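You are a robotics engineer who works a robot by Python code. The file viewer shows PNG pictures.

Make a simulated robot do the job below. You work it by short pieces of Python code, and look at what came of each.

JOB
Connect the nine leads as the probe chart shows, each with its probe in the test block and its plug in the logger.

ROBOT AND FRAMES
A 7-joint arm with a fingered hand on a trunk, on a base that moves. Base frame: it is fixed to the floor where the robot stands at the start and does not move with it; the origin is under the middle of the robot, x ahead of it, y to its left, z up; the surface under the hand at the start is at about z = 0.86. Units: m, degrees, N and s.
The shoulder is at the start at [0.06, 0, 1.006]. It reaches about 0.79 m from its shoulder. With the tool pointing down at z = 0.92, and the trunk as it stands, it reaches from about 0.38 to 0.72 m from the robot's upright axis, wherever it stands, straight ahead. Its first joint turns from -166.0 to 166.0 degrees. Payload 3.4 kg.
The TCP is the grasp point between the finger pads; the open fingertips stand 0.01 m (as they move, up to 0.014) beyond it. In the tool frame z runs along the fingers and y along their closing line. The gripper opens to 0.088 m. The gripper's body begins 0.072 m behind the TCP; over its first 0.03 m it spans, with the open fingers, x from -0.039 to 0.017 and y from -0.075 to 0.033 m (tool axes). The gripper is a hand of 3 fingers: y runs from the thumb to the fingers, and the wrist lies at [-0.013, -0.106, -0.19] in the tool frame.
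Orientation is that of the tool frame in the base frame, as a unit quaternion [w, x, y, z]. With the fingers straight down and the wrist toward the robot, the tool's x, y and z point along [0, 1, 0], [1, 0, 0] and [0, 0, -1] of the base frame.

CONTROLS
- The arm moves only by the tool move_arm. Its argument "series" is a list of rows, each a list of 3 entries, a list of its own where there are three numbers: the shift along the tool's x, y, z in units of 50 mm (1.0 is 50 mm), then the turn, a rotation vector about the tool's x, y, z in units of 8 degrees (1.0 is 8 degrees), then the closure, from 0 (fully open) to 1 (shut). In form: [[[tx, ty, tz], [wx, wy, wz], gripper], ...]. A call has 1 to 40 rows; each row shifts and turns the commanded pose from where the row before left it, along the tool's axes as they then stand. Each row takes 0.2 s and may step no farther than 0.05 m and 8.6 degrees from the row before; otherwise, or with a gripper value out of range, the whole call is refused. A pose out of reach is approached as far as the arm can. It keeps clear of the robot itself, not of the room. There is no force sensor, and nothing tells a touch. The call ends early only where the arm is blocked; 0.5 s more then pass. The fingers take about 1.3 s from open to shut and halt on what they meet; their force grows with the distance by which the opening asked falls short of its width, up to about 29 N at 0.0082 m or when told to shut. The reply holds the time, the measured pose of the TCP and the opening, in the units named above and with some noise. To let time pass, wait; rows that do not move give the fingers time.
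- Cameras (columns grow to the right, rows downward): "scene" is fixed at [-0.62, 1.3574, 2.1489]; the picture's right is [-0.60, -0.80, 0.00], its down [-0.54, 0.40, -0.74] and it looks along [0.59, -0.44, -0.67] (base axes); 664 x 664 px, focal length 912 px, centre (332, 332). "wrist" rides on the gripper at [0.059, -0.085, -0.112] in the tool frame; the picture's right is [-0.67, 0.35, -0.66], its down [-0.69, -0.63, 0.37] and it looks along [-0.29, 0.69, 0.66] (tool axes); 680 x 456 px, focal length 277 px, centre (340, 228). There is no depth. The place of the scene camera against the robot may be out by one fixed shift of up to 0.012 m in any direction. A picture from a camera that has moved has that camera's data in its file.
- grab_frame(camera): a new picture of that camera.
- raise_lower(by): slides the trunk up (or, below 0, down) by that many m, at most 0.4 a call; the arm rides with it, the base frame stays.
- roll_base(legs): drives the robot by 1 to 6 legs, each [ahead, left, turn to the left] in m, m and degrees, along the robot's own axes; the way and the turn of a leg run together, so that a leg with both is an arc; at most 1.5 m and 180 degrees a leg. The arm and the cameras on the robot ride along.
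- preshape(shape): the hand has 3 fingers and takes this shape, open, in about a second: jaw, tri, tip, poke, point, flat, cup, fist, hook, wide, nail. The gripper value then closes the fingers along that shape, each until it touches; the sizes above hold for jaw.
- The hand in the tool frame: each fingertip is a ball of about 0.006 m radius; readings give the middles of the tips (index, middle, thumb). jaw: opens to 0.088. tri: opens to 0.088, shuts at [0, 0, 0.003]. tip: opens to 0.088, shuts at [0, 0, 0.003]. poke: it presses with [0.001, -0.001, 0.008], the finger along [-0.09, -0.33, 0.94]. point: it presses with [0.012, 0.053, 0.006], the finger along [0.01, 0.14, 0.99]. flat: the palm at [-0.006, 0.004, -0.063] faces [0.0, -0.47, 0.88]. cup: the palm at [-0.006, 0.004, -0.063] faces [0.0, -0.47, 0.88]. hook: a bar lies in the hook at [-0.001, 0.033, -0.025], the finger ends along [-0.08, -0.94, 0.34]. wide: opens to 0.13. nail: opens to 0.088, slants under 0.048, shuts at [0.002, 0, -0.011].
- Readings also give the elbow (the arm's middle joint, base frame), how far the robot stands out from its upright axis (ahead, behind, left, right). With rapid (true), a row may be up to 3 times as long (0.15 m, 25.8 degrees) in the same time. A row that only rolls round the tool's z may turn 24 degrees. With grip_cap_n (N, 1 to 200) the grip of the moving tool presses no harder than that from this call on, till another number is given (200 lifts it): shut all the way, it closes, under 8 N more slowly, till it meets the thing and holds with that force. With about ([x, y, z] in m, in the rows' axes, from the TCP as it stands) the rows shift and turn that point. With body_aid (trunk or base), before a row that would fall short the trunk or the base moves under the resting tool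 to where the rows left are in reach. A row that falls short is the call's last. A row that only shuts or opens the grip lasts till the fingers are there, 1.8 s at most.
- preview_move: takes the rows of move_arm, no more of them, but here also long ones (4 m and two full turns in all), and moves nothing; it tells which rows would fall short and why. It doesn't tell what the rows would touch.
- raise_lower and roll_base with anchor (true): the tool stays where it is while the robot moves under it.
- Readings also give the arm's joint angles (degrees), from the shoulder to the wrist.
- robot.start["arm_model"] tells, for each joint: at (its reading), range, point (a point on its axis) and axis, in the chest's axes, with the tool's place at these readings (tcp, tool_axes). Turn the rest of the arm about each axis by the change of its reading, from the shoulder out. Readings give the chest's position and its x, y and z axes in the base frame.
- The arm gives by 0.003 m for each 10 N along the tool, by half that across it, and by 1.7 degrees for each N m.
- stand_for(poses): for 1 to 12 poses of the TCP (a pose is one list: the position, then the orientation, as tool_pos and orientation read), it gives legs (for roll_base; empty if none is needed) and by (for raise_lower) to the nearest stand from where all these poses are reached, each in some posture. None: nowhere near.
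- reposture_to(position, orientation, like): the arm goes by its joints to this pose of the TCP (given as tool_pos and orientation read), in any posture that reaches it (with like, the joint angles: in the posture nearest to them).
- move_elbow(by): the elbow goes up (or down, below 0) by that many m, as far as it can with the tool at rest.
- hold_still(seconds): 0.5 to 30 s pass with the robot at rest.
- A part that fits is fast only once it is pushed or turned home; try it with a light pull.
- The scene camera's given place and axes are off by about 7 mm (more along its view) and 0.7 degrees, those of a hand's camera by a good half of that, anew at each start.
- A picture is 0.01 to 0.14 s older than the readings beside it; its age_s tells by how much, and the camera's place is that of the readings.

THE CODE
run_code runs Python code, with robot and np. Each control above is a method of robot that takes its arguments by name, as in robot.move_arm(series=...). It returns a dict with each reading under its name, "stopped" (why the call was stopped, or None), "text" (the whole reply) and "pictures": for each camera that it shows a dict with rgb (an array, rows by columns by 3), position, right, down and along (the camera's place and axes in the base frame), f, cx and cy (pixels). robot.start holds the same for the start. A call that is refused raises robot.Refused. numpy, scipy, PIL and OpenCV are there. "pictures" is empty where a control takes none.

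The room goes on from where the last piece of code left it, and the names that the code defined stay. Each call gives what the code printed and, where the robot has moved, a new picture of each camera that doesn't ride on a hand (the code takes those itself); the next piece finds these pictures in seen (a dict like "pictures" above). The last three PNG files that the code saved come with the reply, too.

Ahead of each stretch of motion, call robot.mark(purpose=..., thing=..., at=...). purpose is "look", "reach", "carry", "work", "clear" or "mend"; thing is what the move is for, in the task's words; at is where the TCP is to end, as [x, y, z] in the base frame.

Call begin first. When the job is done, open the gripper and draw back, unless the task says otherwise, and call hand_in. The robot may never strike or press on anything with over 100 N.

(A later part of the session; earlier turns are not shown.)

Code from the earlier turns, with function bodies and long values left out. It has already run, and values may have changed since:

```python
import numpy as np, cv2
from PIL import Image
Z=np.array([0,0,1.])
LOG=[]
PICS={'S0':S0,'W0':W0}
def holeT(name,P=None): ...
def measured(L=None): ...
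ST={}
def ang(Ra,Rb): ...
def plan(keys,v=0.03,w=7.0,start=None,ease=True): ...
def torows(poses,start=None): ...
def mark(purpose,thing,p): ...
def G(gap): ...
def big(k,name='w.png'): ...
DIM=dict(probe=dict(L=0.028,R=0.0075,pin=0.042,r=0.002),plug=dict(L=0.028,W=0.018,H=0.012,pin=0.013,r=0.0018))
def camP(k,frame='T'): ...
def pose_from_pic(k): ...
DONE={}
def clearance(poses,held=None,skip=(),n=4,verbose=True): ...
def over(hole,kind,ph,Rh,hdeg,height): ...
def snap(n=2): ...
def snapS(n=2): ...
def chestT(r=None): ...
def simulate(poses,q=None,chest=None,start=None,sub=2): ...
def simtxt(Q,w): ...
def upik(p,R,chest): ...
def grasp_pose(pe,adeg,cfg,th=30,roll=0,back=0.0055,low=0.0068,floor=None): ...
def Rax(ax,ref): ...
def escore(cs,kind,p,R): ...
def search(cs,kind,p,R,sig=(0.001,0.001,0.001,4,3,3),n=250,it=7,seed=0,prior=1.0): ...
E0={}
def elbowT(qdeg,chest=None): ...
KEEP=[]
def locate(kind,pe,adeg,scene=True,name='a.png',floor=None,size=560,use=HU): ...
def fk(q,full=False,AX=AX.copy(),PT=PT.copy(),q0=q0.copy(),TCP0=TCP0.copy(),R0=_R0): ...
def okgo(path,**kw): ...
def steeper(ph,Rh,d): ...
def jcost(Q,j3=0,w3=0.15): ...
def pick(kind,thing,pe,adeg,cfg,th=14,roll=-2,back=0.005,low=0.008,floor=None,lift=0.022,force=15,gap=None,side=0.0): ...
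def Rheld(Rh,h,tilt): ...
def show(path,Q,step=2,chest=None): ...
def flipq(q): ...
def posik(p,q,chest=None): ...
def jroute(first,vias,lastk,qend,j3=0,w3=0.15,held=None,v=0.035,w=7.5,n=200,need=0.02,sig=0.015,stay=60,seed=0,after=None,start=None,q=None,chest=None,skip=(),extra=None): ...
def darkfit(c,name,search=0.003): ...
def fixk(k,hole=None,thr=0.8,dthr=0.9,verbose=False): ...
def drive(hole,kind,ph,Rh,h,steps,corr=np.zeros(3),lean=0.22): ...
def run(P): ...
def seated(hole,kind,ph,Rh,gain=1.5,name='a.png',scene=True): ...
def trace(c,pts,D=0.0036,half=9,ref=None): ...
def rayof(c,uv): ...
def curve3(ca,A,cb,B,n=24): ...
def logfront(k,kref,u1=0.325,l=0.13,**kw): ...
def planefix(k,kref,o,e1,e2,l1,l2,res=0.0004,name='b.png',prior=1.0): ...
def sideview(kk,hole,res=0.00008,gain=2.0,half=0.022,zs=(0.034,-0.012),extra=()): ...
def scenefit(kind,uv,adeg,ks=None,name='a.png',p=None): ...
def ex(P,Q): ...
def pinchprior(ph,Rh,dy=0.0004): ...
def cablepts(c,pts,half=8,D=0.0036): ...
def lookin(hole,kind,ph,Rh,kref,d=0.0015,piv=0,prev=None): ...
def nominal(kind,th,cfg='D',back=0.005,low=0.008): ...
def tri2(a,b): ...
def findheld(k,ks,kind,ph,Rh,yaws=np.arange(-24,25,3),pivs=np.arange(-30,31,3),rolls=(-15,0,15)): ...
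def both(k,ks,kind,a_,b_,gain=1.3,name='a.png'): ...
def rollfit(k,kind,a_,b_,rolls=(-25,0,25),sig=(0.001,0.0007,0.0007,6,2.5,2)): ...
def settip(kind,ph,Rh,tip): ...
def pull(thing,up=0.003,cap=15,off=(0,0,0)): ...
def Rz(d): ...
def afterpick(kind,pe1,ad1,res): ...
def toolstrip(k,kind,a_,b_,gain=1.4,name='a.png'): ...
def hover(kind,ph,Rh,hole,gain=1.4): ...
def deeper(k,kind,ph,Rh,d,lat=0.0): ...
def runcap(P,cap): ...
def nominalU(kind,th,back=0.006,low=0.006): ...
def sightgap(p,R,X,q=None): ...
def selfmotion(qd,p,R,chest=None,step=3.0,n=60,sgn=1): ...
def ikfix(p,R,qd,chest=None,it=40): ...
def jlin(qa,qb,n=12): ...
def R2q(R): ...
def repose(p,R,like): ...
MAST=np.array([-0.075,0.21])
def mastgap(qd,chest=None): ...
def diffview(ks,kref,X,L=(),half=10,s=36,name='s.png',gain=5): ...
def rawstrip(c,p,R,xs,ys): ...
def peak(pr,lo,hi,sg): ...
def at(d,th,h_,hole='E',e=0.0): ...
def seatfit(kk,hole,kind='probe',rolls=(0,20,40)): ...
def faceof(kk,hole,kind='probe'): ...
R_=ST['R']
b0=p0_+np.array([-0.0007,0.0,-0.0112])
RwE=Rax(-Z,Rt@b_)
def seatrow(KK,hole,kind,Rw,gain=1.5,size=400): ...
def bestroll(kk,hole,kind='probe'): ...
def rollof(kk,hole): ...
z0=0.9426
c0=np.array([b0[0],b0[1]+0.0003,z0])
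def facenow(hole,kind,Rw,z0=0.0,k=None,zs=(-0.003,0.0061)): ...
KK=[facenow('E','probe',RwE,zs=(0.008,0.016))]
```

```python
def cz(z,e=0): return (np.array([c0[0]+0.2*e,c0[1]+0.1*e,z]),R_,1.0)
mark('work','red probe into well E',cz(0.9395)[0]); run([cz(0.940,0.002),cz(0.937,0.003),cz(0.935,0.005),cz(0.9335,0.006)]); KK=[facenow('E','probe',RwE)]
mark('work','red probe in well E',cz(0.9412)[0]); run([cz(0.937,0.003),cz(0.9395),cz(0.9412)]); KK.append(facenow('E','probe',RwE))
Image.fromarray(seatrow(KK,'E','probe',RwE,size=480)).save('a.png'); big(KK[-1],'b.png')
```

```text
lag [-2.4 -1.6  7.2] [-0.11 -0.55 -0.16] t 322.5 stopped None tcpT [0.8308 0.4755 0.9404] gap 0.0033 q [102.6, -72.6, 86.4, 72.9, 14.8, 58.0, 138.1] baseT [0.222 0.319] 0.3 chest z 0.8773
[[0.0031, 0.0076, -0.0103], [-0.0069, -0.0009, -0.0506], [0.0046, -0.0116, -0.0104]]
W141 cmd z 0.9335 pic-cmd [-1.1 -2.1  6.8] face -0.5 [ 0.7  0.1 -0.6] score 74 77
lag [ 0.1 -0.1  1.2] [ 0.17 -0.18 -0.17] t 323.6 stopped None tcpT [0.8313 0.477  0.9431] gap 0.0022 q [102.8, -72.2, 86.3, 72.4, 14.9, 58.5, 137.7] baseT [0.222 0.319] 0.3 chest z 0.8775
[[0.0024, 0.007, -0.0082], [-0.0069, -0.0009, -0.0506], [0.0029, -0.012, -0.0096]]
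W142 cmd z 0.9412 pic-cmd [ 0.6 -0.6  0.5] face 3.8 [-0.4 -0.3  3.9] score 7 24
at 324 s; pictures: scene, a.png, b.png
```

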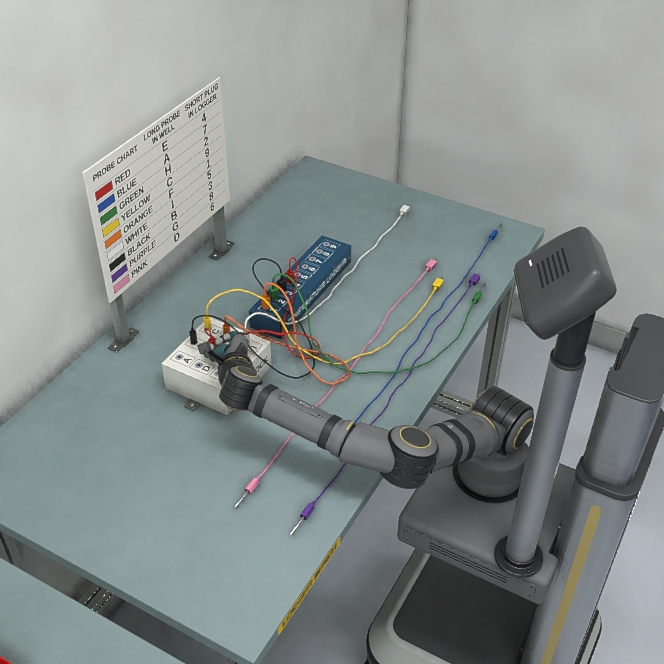

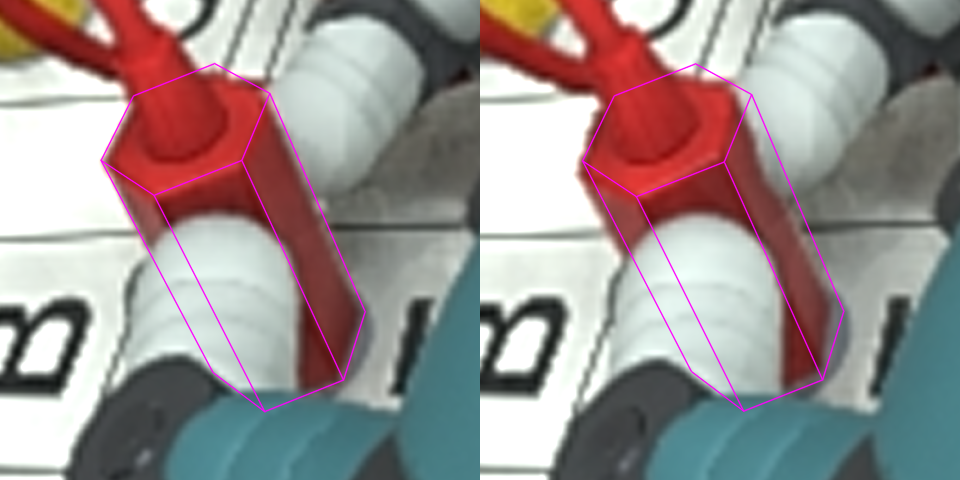

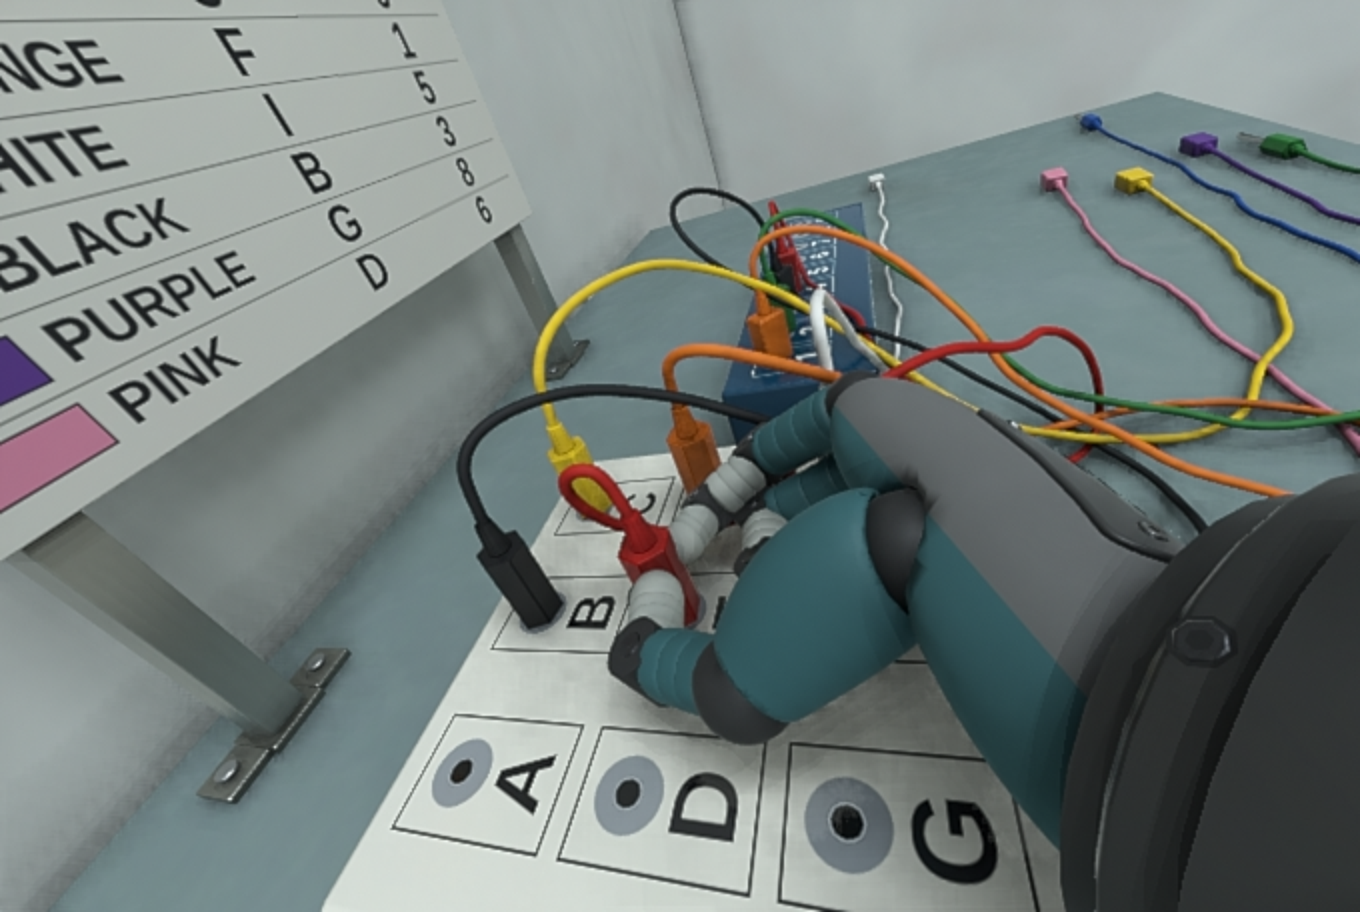

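```python
DONE['E']='red'
for i in range(len(LOG)-34,len(LOG)-16): print(i,LOG[i]['t'],measured(LOG[i])[0].round(3),LOG[i]['gap'],LOG[i]['q'])
ks=snapS(8); print(E0.keys()); p_,R_0=E0[[n_ for n_ in E0 if 'green' in str(n_) and 'probe' in str(n_)][0]]
pe,ad=scenefit('probe',None,-90,ks=ks,p=p_)
Image.fromarray(PICS[ks]['rgb']).crop((170,220,520,450)).resize((1400,920),Image.BICUBIC).save('s.png')
```

```text
130 266.6 [0.659 0.657 0.855] 0.0136 [-39.4, -14.2, -30.9, 129.2, 11.1, 23.3, 5.2]
131 268.2 [0.657 0.659 0.879] 0.0085 [-37.0, -16.1, -27.6, 126.4, 7.9, 27.8, 9.0]
132 272.3 [0.877 0.467 1.007] 0.0075 [-23.0, 36.8, -22.6, 60.7, -65.0, 53.6, 12.7]
133 273.7 [0.877 0.468 0.997] 0.0076 [-22.6, 37.0, -21.3, 61.5, -64.6, 53.3, 5.3]
134 275.1 [0.875 0.469 0.99 ] 0.0078 [-23.1, 36.8, -21.7, 63.2, -65.3, 52.8, 7.0]
135 277.3 [0.875 0.468 0.946] 0.007 [-22.0, 36.8, -20.8, 67.6, -62.5, 49.4, 12.8]
136 278.3 [0.875 0.468 0.948] 0.006 [-21.8, 36.5, -20.5, 67.3, -62.0, 49.7, 11.6]
137 280.1 [0.875 0.469 0.948] 0.0241 [-22.1, 36.3, -20.7, 67.8, -62.4, 49.6, 12.2]
138 282.2 [0.762 0.516 1.059] 0.0239 [-26.0, 8.2, -14.6, 76.7, -47.7, 62.3, 0.9]
139 284.1 [0.764 0.282 1.06 ] 0.0239 [-26.0, 8.3, -14.6, 76.6, -47.7, 62.4, 0.9]
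140 288.7 [ 0.523 -0.243  0.883] 0.0239 [72.3, 45.3, -6.8, 46.3, 40.9, 63.7, -93.7]
141 292.1 [ 0.714 -0.015  0.884] 0.0239 [43.8, 20.9, -0.5, 83.7, 31.8, 41.4, -82.3]
142 294.7 [ 0.71  -0.014  0.857] 0.0121 [45.0, 22.7, 0.3, 85.8, 34.2, 40.0, -84.1]
143 296.2 [ 0.711 -0.016  0.881] 0.01 [44.3, 21.9, -0.6, 82.5, 32.2, 43.6, -81.1]
144 302.4 [0.708 0.43  1.096] 0.0088 [71.3, -71.5, 49.7, 120.7, 74.1, 28.4, 45.9]
145 303.6 [0.766 0.46  1.087] 0.0091 [83.3, -76.4, 59.2, 107.3, 61.3, 27.7, 81.4]
146 305.0 [0.766 0.46  1.087] 0.0091 [73.5, -57.9, 67.5, 107.2, 9.4, 16.9, 119.5]
147 307.4 [0.853 0.482 1.01 ] 0.0081 [96.4, -78.8, 78.6, 91.2, 19.6, 20.6, 144.4]
dict_keys(['black probe', 'pink probe', 'yellow probe', 'purple probe', 'red plug', 'orange plug', 'blue plug', 'green plug', 'red probe', 'orange probe', 'blue probe', 'green probe', 'white plug', 'black plug', 'pink plug', 'yellow plug', 'purple plug'])
probe [([0.4657, -0.0075, 0.866], np.float64(-85.8), 46), ([0.4661, -0.0072, 0.866], np.float64(-82.9), 47)]
at 324 s; pictures: a.png, s.png
```

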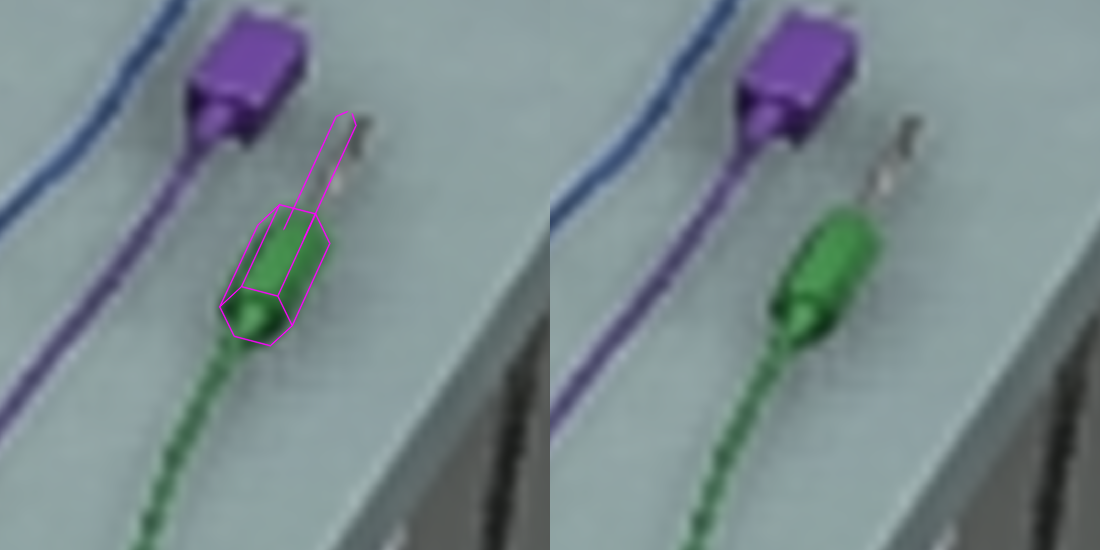

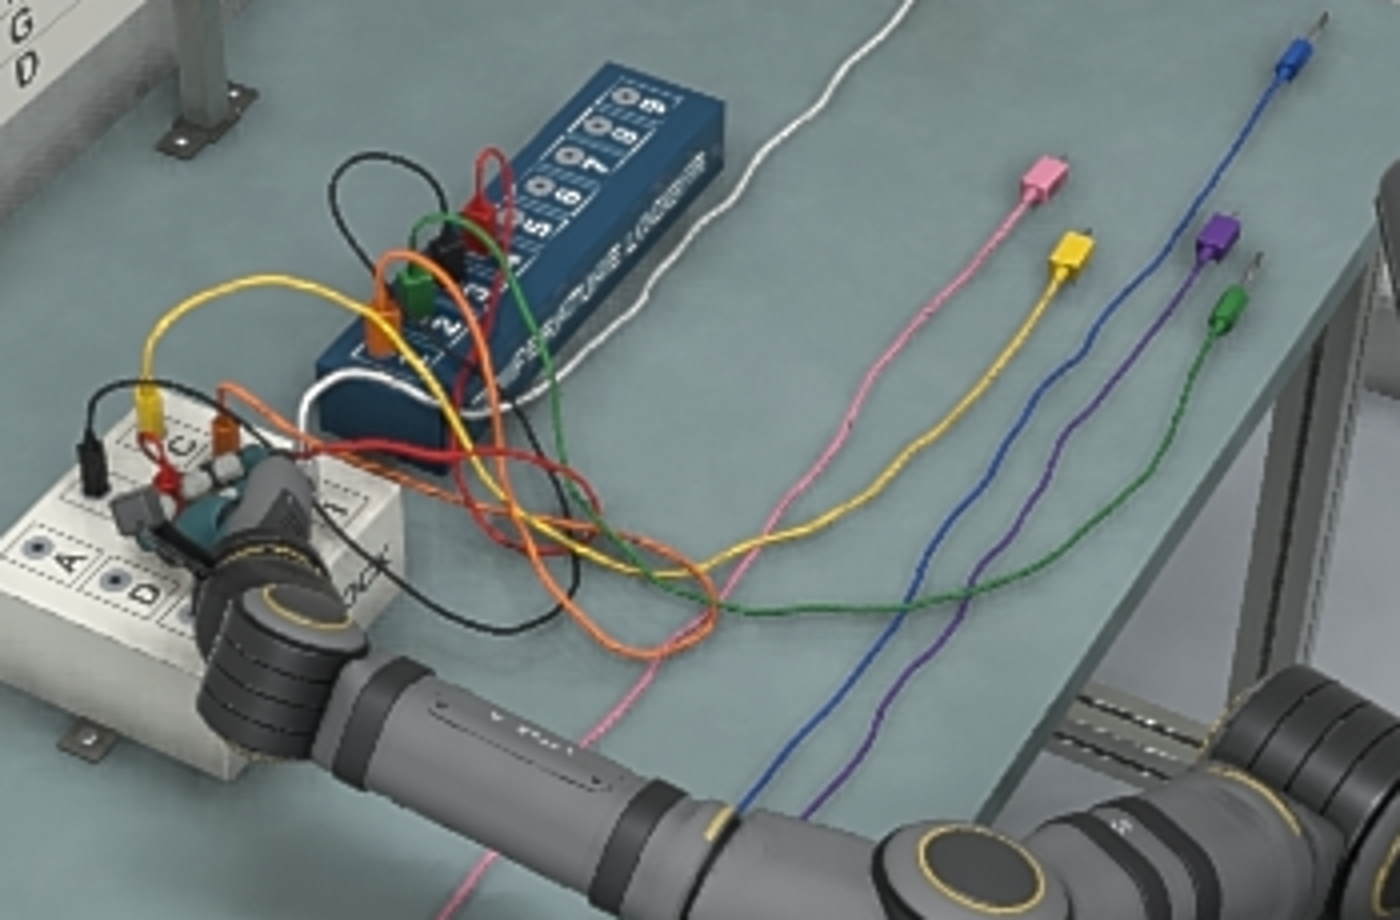

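```python
_jcost0=jcost if '_jcost0' not in globals() else _jcost0
CH=[None]
def jcost(Q,j3=0,w3=0.15):
    E_=np.array([fk(np.radians(q_),True)[3][3] for q_ in Q[::-2]]); gap=np.linalg.norm(E_[:,:2]-MAST,axis=1).min(); cz_=(CH[0] or chestT())[0][2]
    low=np.clip(0.94-cz_-E_[:,2],0,None)*(E_[:,0]>0.08)
    return _jcost0(Q,j3,w3)+600*max(0,0.112-gap)+300*low.max()
def mastmin(Q): return round(min(mastgap(q_) for q_ in Q),3)
pe=np.array([0.466,-0.008,0.866]); ad=-89.0
pg,Rg=grasp_pose(pe,ad,'U',th=31,roll=0.5,back=0.006,low=0.006)
clearance([(pg,Rg,0.75)],None,n=2)
qg,e_=upik(pg+Z*0.028,Rg,chestT()); print(qg.round(0),e_,elbowT(qg).round(2),mastgap(qg))
SG=selfmotion(qg,pg+Z*0.028,Rg,step=15,n=6,sgn=-1)
for q_ in SG: print(q_.round(0),elbowT(q_).round(2),round(mastgap(q_),3))
# the carry's end
phn,Rhn=nominalU('probe',18); pH,RH=over('H','probe',phn,Rhn,2,0.025); qh,e_=upik(pH,RH,chestT()); print(qh.round(0),flipq(qh).round(0),elbowT(qh).round(2))
```

```text
clear: table -2mm itip@0, orange loop 254mm imcp@0
[  73.  -18.    0.  130.   48.   39. -115.] 0 [0.27 0.36 1.14] 0.20583419962212413
[  73.  -18.    0.  130.   48.   39. -115.] [0.27 0.36 1.14] 0.206
[  63.  -18.   -9.  130.   44.   37. -112.] [0.26 0.36 1.14] 0.202
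[  52.  -19.  -18.  130.   39.   35. -108.] [0.24 0.35 1.13] 0.199
[  42.  -20.  -26.  130.   33.   33. -104.] [0.23 0.35 1.13] 0.198
[ 33. -22. -33. 130.  26.  32. -98.] [0.21 0.34 1.13] 0.199
[ 25. -24. -40. 130.  18.  30. -92.] [0.2  0.33 1.13] 0.202
[ -38.   16.    0.   91.  -80.   72. -177.] [-38.  16.   0.  91. 100. -72.   3.] [0.37 0.39 1.12]
at 324 s; pictures: none, as the robot has not moved
```

```python
KEEP[:]=[('white arc',np.array([0.76,0.34,0]),np.array([0.795,0.425,0.985])),('orange arc',np.array([0.72,0.385,0]),np.array([0.835,0.435,0.985])),('red loop',np.array([0.805,0.165,0]),np.array([0.83,0.205,0.985])),
 ('black loop',np.array([0.835,0.225,0]),np.array([0.89,0.285,0.99])),('orange loop',np.array([0.70,0.19,0]),np.array([0.83,0.31,1.0])),('yellow arc',np.array([0.8,0.33,0]),np.array([0.885,0.435,1.0])),('black arc',np.array([0.72,0.39,0]),np.array([0.875,0.45,1.0])),
 ('tangle',np.array([0.58,0.22,0]),np.array([0.745,0.42,0.94]))]
R_=ST['R']; p0_=ST['p'].copy()+[0,0,-0.001]; gO=G(0.022); s0=(p0_,R_,gO)
first=[(p0_-R_[:,2]*0.022+Z*0.004,R_,None),(p0_-R_[:,2]*0.045+Z*0.04+[0,0.004,0],R_,None)]
lastk=[(pg+Z*0.05+[0.004,0.004,0],Rg,None),(pg+Z*0.028,Rg,None)]
def nosing(P,Q): return 0.6*np.clip(14-np.abs(Q[:,5]),0,None).max()+(30 if Q[:,5].min()<0 else 0)
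best=None
for sd,vias in enumerate([[(np.array([0.76,0.42,1.06]),0.15),(np.array([0.68,0.24,1.06]),0.5),(np.array([0.54,0.07,0.99]),0.85)],[(np.array([0.74,0.40,1.07]),0.25),(np.array([0.62,0.16,1.05]),0.65)]]):
    P,Q,c=jroute(first,vias,lastk,qg,n=260,seed=sd,start=s0,extra=nosing,stay=20,need=0.025); print('mast',mastmin(Q))
    if best is None or c<best[2]: best=(P,Q,c)
show(best[0],best[1],2)
```

```text
route 24 rows cost 37.2 short 0.0 nudges [[-3.0, 3.0, -2.0], [-17.0, 4.0, -3.0], [8.0, 3.0, -3.0]]
end [ 10. -31. -50. 130.  -1.  29. -75.] j1 10..100 j4 74..130 j5 -2..14 j6 29..64 j7 -75..137 step 13 miss 0 elbow [0.16 0.31 1.11]
mast 0.144
route 26 rows cost 36.6 short 0.1 nudges [[8.0, 4.0, -6.0], [21.0, -13.0, -29.0]]
end [  39.  -21.  -29.  130.   31.   33. -102.] j1 39..100 j4 74..130 j5 12..31 j6 33..64 j7 -102..137 step 13 miss 0 elbow [0.22 0.35 1.13]
mast 0.152
[0.801 0.484 0.978] h -8 dip 27 [ 97. -69.  83.  75.  13.  61. 135.] [0.34 0.56 0.98]
[0.777 0.474 1.029] h 1 dip 30 [ 90. -58.  78.  80.  13.  59. 126.] [0.32 0.54 1.02]
[0.766 0.445 1.049] h 17 dip 33 [ 82. -42.  75.  88.  14.  53. 112.] [0.29 0.49 1.08]
[0.749 0.401 1.06 ] h 34 dip 36 [ 71. -25.  65.  92.  14.  52.  94.] [0.28 0.42 1.12]
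[0.726 0.342 1.056] h 42 dip 45 [ 59. -21.  47.  96.  16.  52.  69.] [0.27 0.39 1.13]
[0.707 0.289 1.049] h 45 dip 53 [ 53. -19.  34.  99.  18.  51.  45.] [0.26 0.38 1.13]
[0.686 0.236 1.041] h 44 dip 62 [ 50. -18.  24. 101.  21.  50.  21.] [0.26 0.37 1.14]
[0.661 0.181 1.03 ] h 35 dip 71 [ 48. -17.  14. 103.  24.  50.  -3.] [0.26 0.36 1.14]
[0.624 0.126 1.014] h 4 dip 79 [ 47. -17.   6. 105.  24.  50. -26.] [0.25 0.35 1.14]
[0.576 0.08  0.993] h -60 dip 78 [ 47. -19.  -2. 110.  23.  49. -47.] [0.24 0.36 1.13]
[0.526 0.04  0.966] h -83 dip 69 [ 46. -22. -10. 117.  23.  45. -68.] [0.23 0.36 1.13]
[0.481 0.005 0.926] h -88 dip 60 [ 43. -23. -21. 124.  25.  39. -89.] [0.22 0.36 1.13]
[ 0.467 -0.009  0.885] h -88 dip 59 [  39.  -21.  -29.  130.   31.   33. -102.] [0.22 0.35 1.13]
at 324 s; pictures: none, as the robot has not moved
```

```python
P=best[0]; clearance(P[:5],None,skip=[b[0] for b in KEEP]+['in E','tail E'],n=4)
full=[(p0_,R_,1.0),(p0_,R_,gO)]+P
if 'every row is in reach' in robot.preview_move(series=torows(full))['text']:
    mark('clear','red probe',P[3][0]); run(full[:6])
    k=snap(4); ks=snapS(4); fixk(k); big(k,'b.png'); print(rollof(k,'E')); Image.fromarray(PICS[ks]['rgb']).crop((150,240,400,430)).resize((1250,950),Image.BICUBIC).save('s.png')
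```

```text
clear: in I 4mm ipip@0, tail I 8mm ipip@0, block 11mm mpip@0, in F 14mm idip@0
lag [-0.9 -2.1  2.8] [ 0.02 -0.02 -0.12] t 325.9 stopped None tcpT [0.7756 0.4715 1.0321] gap 0.0226 q [90.5, -57.7, 77.9, 80.0, 13.2, 59.3, 125.2] baseT [0.222 0.319] 0.3 chest z 0.8775
[[0.0004, 0.0171, -0.0099], [-0.0068, -0.0032, -0.0394], [0.001, -0.0186, -0.0117]]
(33.6, [-0.6, -0.1, 0.1], [-0.005, -0.002], 29)
at 326 s; pictures: scene, b.png, s.png
```

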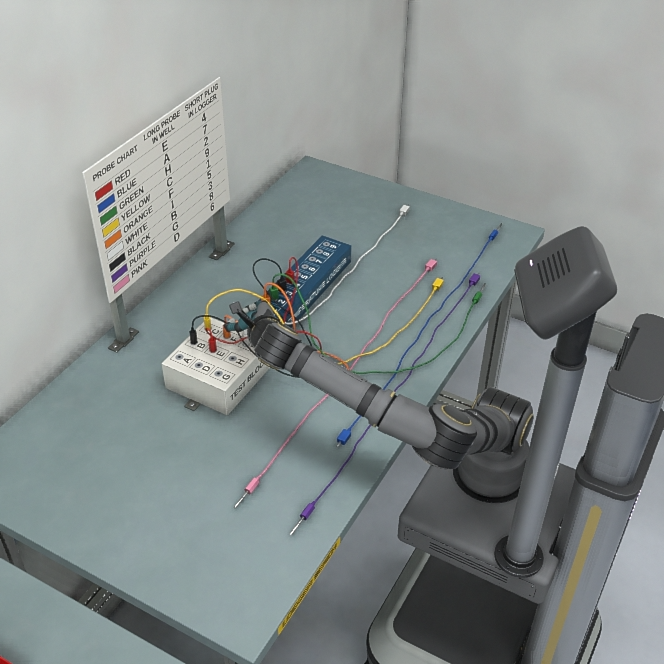

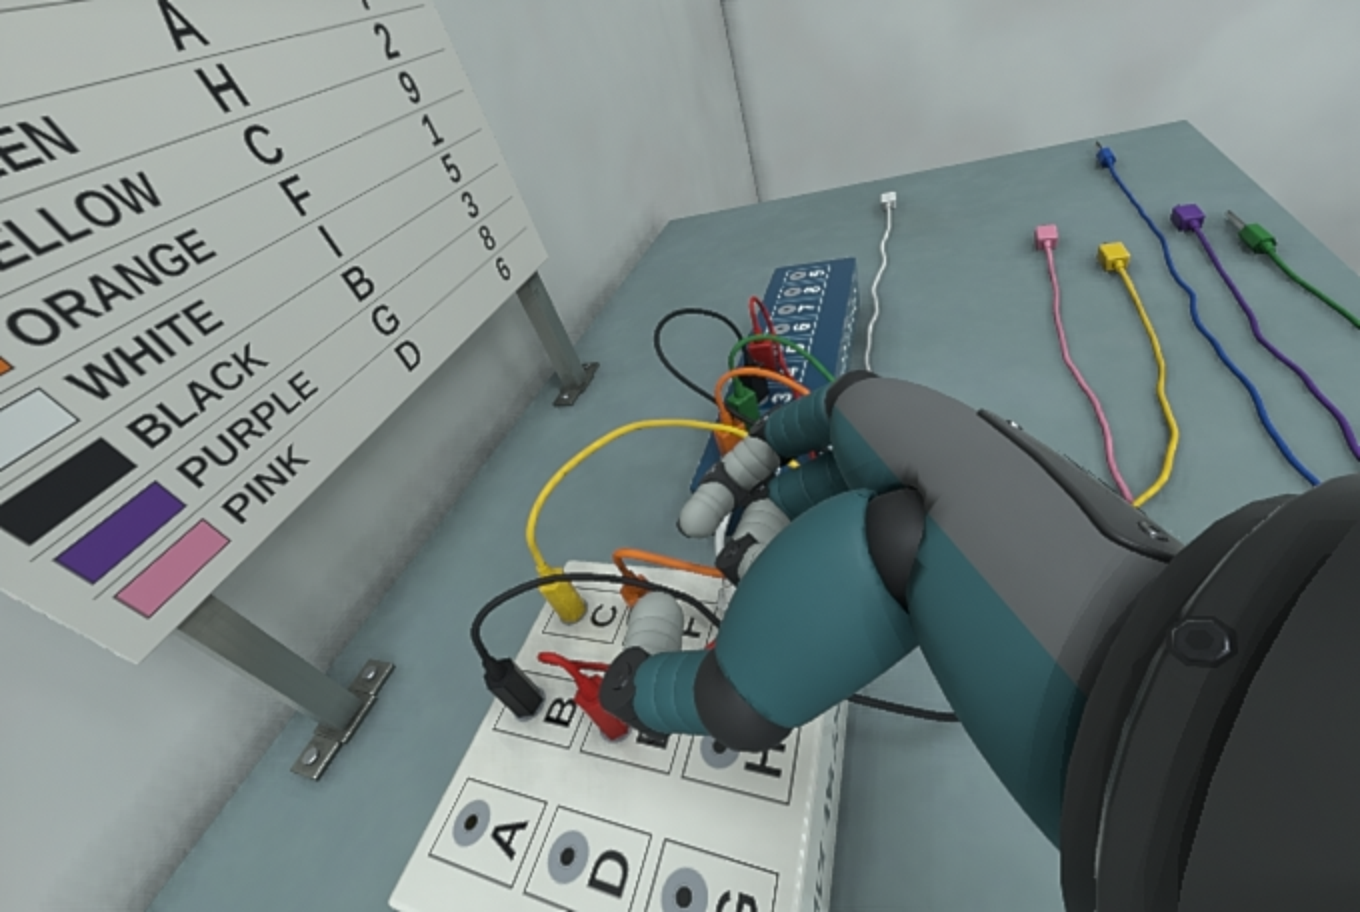

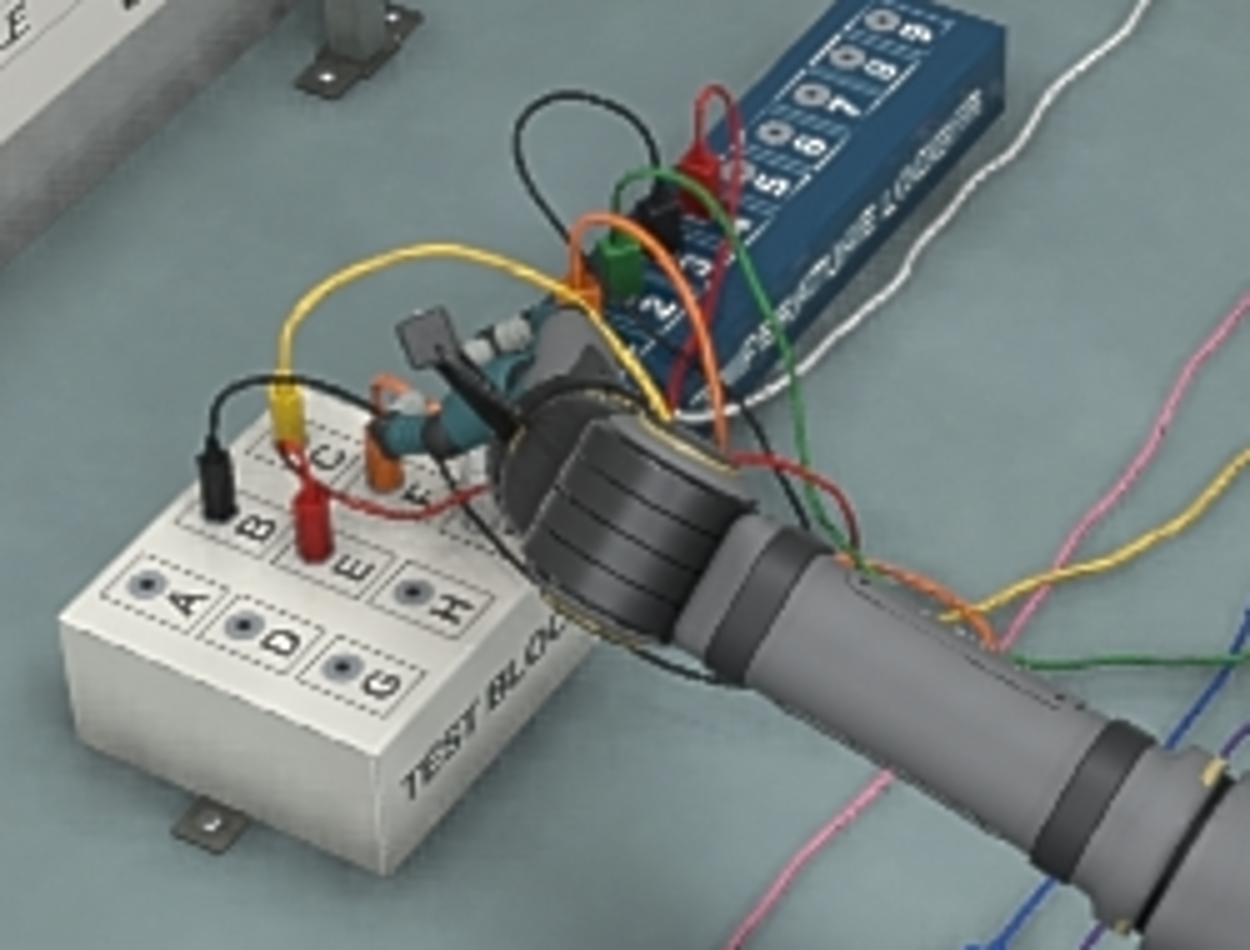

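```python
ST['p']=ST['p']+0.7*np.array([-0.0009,-0.0021,0.0028])
mark('reach','green probe',pg); okgo(P[4:])
k,pe1,ad1=locate('probe',pe,ad); big(k,'b.png')
```

```text
rows 22 err mm [ 0.4 -0.8 -0.3] deg [-0.03 -0.09 -0.04] t 331.2 stopped None tcpT [ 0.4667 -0.0104  0.8844] gap 0.0226 q [40.3, -20.0, -27.8, 129.4, 32.3, 32.8, -102.8] baseT [0.222 0.319] 0.3 chest z 0.8779
W144 rings 0 pic-cmd [ 0.5  0.5 -0.4] end [ 0.4662 -0.0057  0.8661] -86.6 moved [0.2 2.3] 2.4 score 74
at 331 s; pictures: scene, a.png, b.png
```

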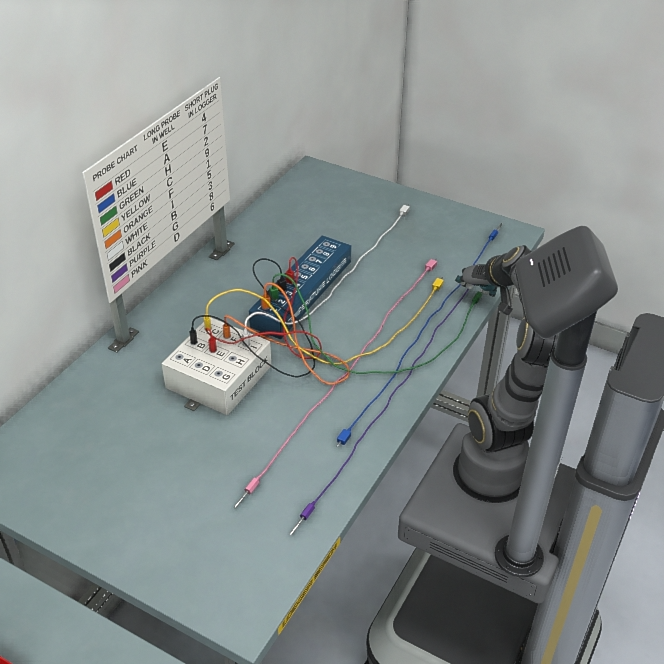

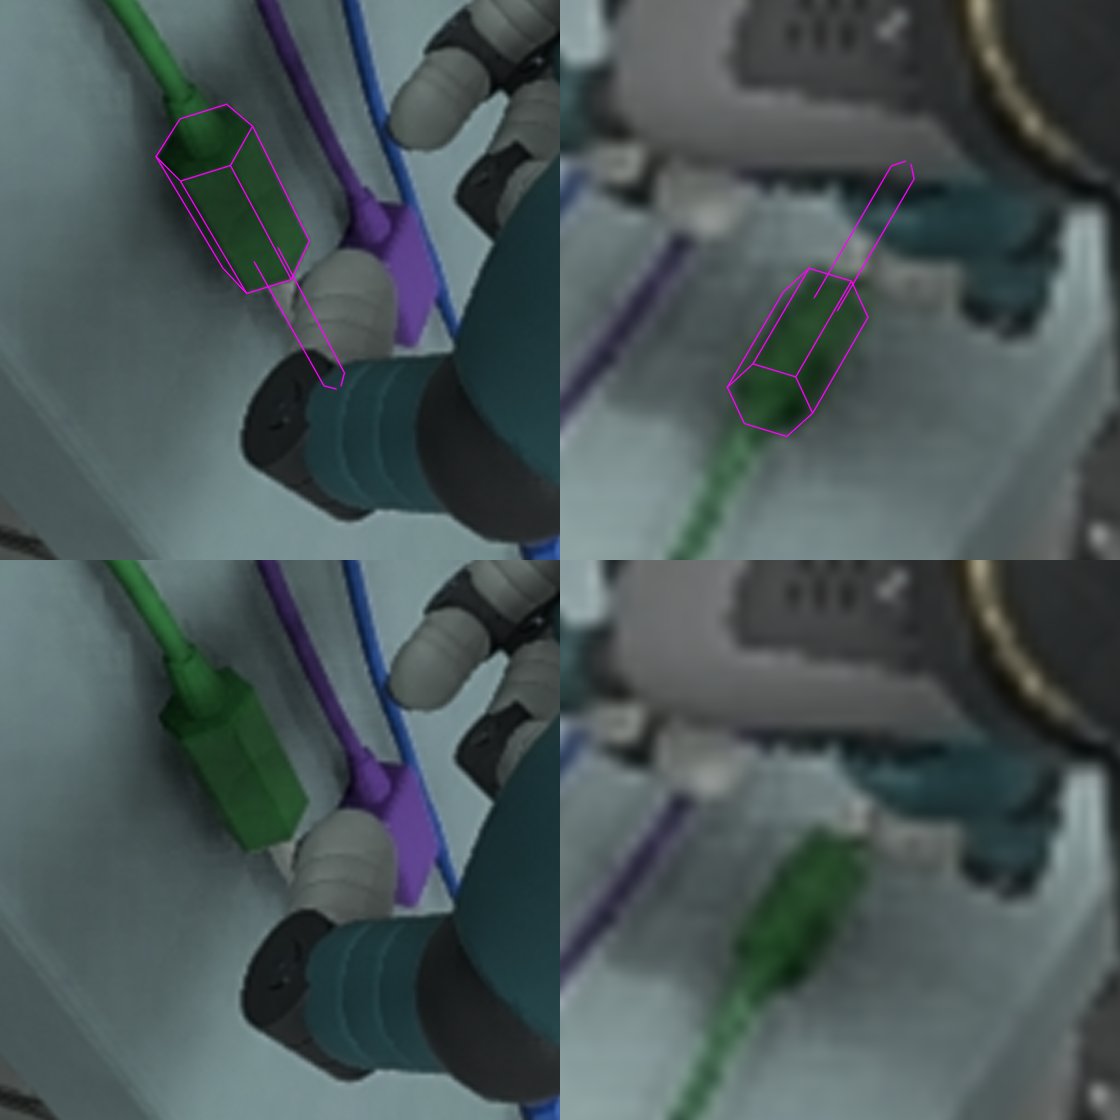

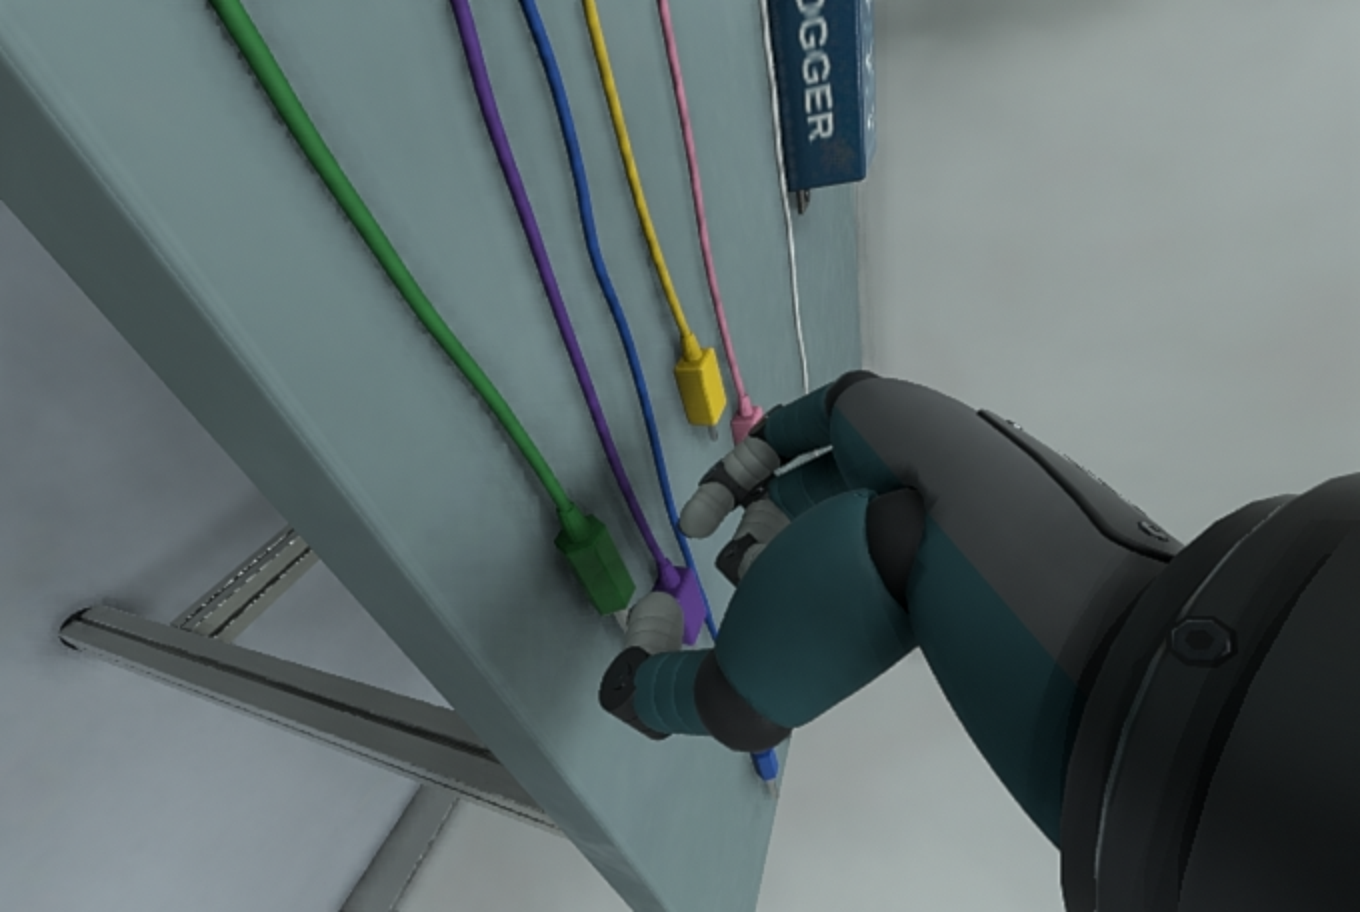

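```python
res=pick('probe','green probe',pe1,ad1-0.5,'U',th=31,roll=0.5,back=0.006,low=0.006,force=12,lift=0.025,gap=0.022,side=0.0008)
if res: k,ks,ph,Rh=afterpick('probe',pe1,ad1,res); big(k,'b.png')
```

```text
rows 5 err mm [1.  0.4 2. ] deg [ 0.39 -0.04 -0.03] t 333.2 stopped None tcpT [ 0.4682 -0.0071  0.86  ] gap 0.0144 q [35.9, -18.5, -33.0, 132.4, 37.7, 30.5, -111.3] baseT [0.222 0.319] 0.3 chest z 0.8779
shut: [[0.0015, 0.011, -0.0112], [-0.0068, -0.0032, -0.0394], [0.0014, -0.0138, -0.0119]]
rows 5 err mm [-0.3 -0.3 -1.4] deg [ 0.4  -0.02 -0.03] t 334.7 stopped None tcpT [ 0.4674 -0.0074  0.8808] gap 0.0097 q [38.5, -19.9, -30.0, 129.5, 33.2, 34.0, -105.5] baseT [0.222 0.319] 0.3 chest z 0.8779
lifted: [[0.0036, 0.0095, -0.0102], [-0.007, -0.0023, -0.0477], [0.0015, -0.0132, -0.0112]]
[-4.4 -1.3 -8.3] [-0.857  0.009  0.515]
[57, 47, 46, 31]
  in hand [-4.5 -1.3 -6.7] [-0.862  0.038  0.506] tip [-53.2   0.9  21.9] score 89 
  in hand [-4.1 -0.9 -6.6] [-0.85   0.071  0.522] tip [-52.2   3.2  22.9] score 90
at 335 s; pictures: scene, a.png, b.png
```

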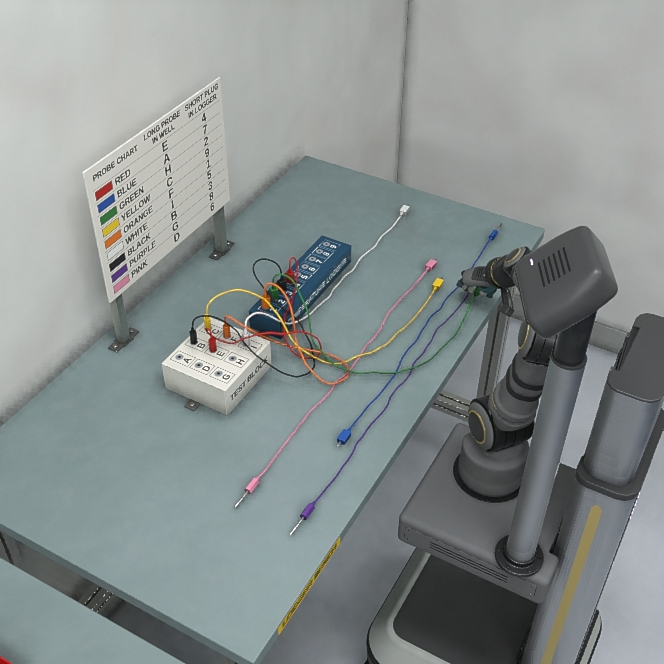

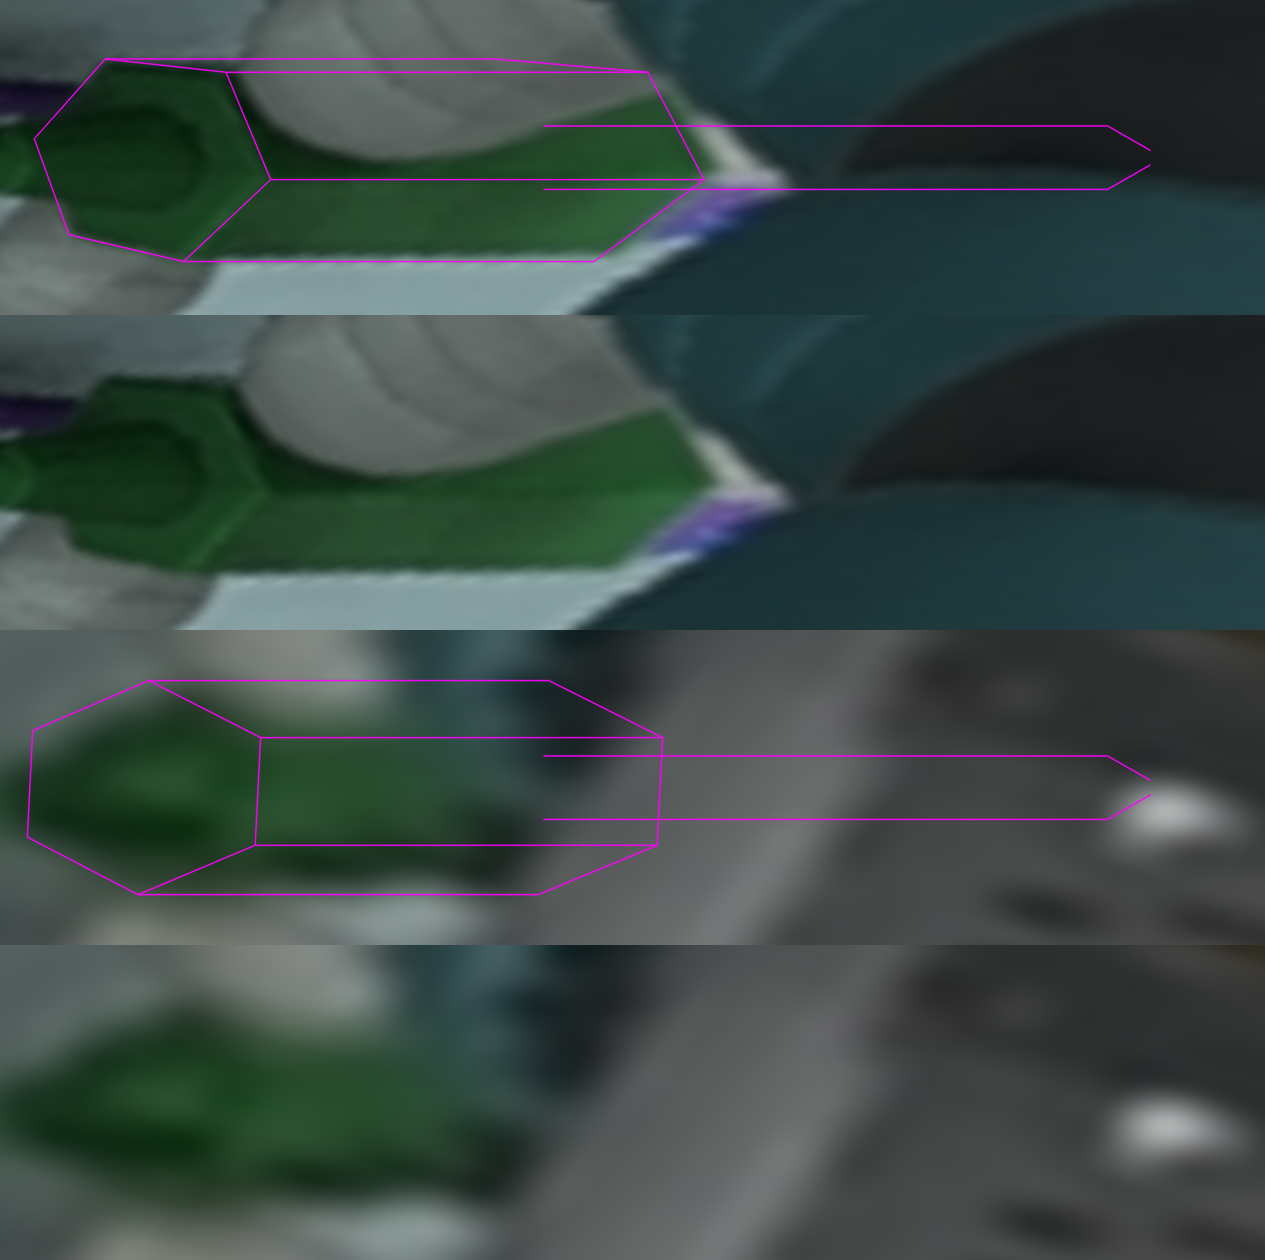

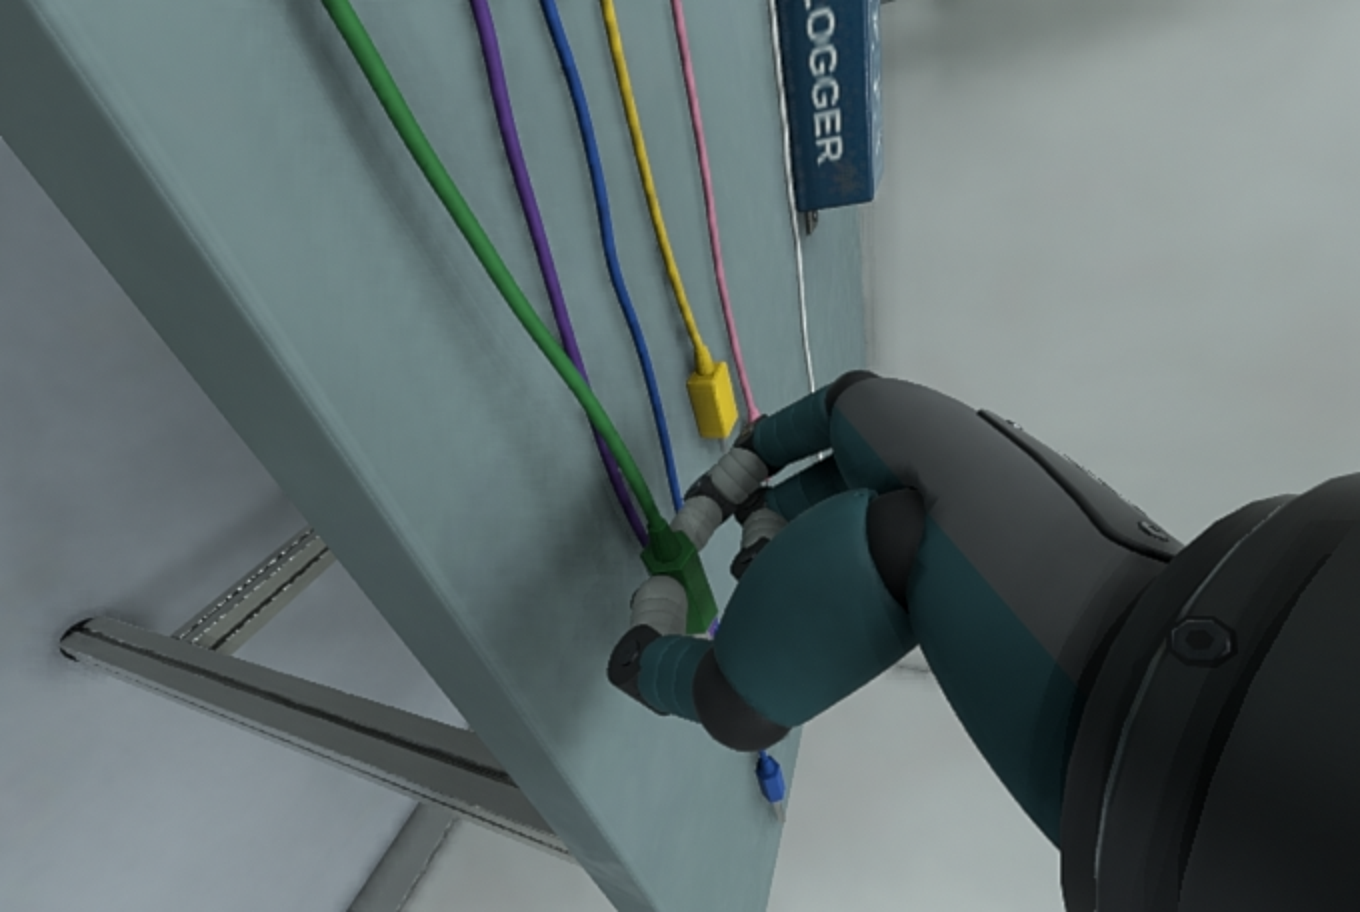

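```python
ph,Rh=pinchprior(ph,Rh); print((ph*1e3).round(1),Rh[:,0].round(3)); HELD=('probe',ph,Rh)
phd,Rhd=steeper(ph,Rh,-9)
pH,RH=over('H','probe',phd,Rhd,4,0.03)
aft=[over('H','probe',*steeper(ph,Rh,-22),4,0.004)+(1,),over('H','probe',*steeper(ph,Rh,-12),0,-0.02)+(1,),over('H','probe',*steeper(ph,Rh,-4),-6,-0.045)+(1,)]
print('now',ang(ST['R'],Rheld(Rh,91,90)))
vias=[(np.array([0.50,0.11,0.925]),Rheld(Rh,70,88)),(np.array([0.535,0.27,0.95]),Rheld(Rh,38,75)),(np.array([0.60,0.41,1.0]),Rheld(Rh,15,50)),(np.array([0.70,0.475,1.04]),Rheld(Rh,5,15))]
lastk=[(pH+[-0.012,0,0.018],RH,None),(pH,RH,None)]
P=plan([(p,R,None) for p,R in vias]+lastk,v=0.035,w=7.5); Q,miss=simulate(P+aft); show(P+aft,Q,2); print(mastmin(Q),simtxt(Q,miss))
```

```text
[-4.2 -1.  -6.6] [-0.851  0.056  0.522]
now 5.35650097053288
[0.471 0.007 0.888] h -89 dip 59 [ 43. -24. -23. 132.  28.  31. -96.] [0.22 0.36 1.13]
[0.489 0.067 0.913] h -102 dip 59 [ 61. -36.   8. 137.  16.  32. -58.] [0.22 0.43 1.11]
[0.505 0.131 0.929] h -114 dip 61 [ 72. -49.  29. 136.  14.  42. -31.] [0.24 0.49 1.07]
[0.518 0.197 0.938] h -127 dip 66 [ 78. -59.  40. 130.  17.  58. -10.] [0.26 0.53 1.03]
[0.533 0.262 0.948] h -141 dip 73 [ 82. -65.  46. 121.  21.  74.   7.] [0.27 0.55 1.01]
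[0.554 0.324 0.965] h -151 dip 80 [ 85. -69.  48. 111.  26.  87.  23.] [0.29 0.55 0.99]
[0.581 0.382 0.987] h 19 dip 89 [ 89. -71.  48.  99.  32.  97.  40.] [0.3  0.56 0.99]
[0.615 0.426 1.009] h 12 dip 76 [ 92. -72.  47.  90.  40. 100.  56.] [0.31 0.56 0.98]
[0.653 0.457 1.029] h 7 dip 62 [ 95. -74.  46.  84.  47.  97.  71.] [0.33 0.56 0.97]
[0.695 0.474 1.04 ] h 5 dip 48 [ 97. -79.  46.  83.  53.  90.  84.] [0.34 0.56 0.95]
[0.736 0.477 1.039] h 4 dip 33 [ 98. -86.  46.  87.  60.  77.  93.] [0.34 0.57 0.92]
[0.786 0.478 1.028] h 4 dip 22 [103. -92.  49.  87.  66.  67. 102.] [0.36 0.57 0.89]
[0.793 0.478 0.994] h 4 dip 9 [ 100. -105.   51.   98.   71.   56.  113.] [0.35 0.57 0.83]
[0.791 0.477 0.942] h -6 dip 27 [ 104. -100.   53.   84.   62.   74.  115.] [0.37 0.56 0.86]
0.105 end [ 104. -100.   53.   84.   62.   74.  115.] j1 43..104 j4 82..138 j5 14..71 j6 30..100 j7 -96..115 step 20 miss 0
at 335 s; pictures: none, as the robot has not moved
```

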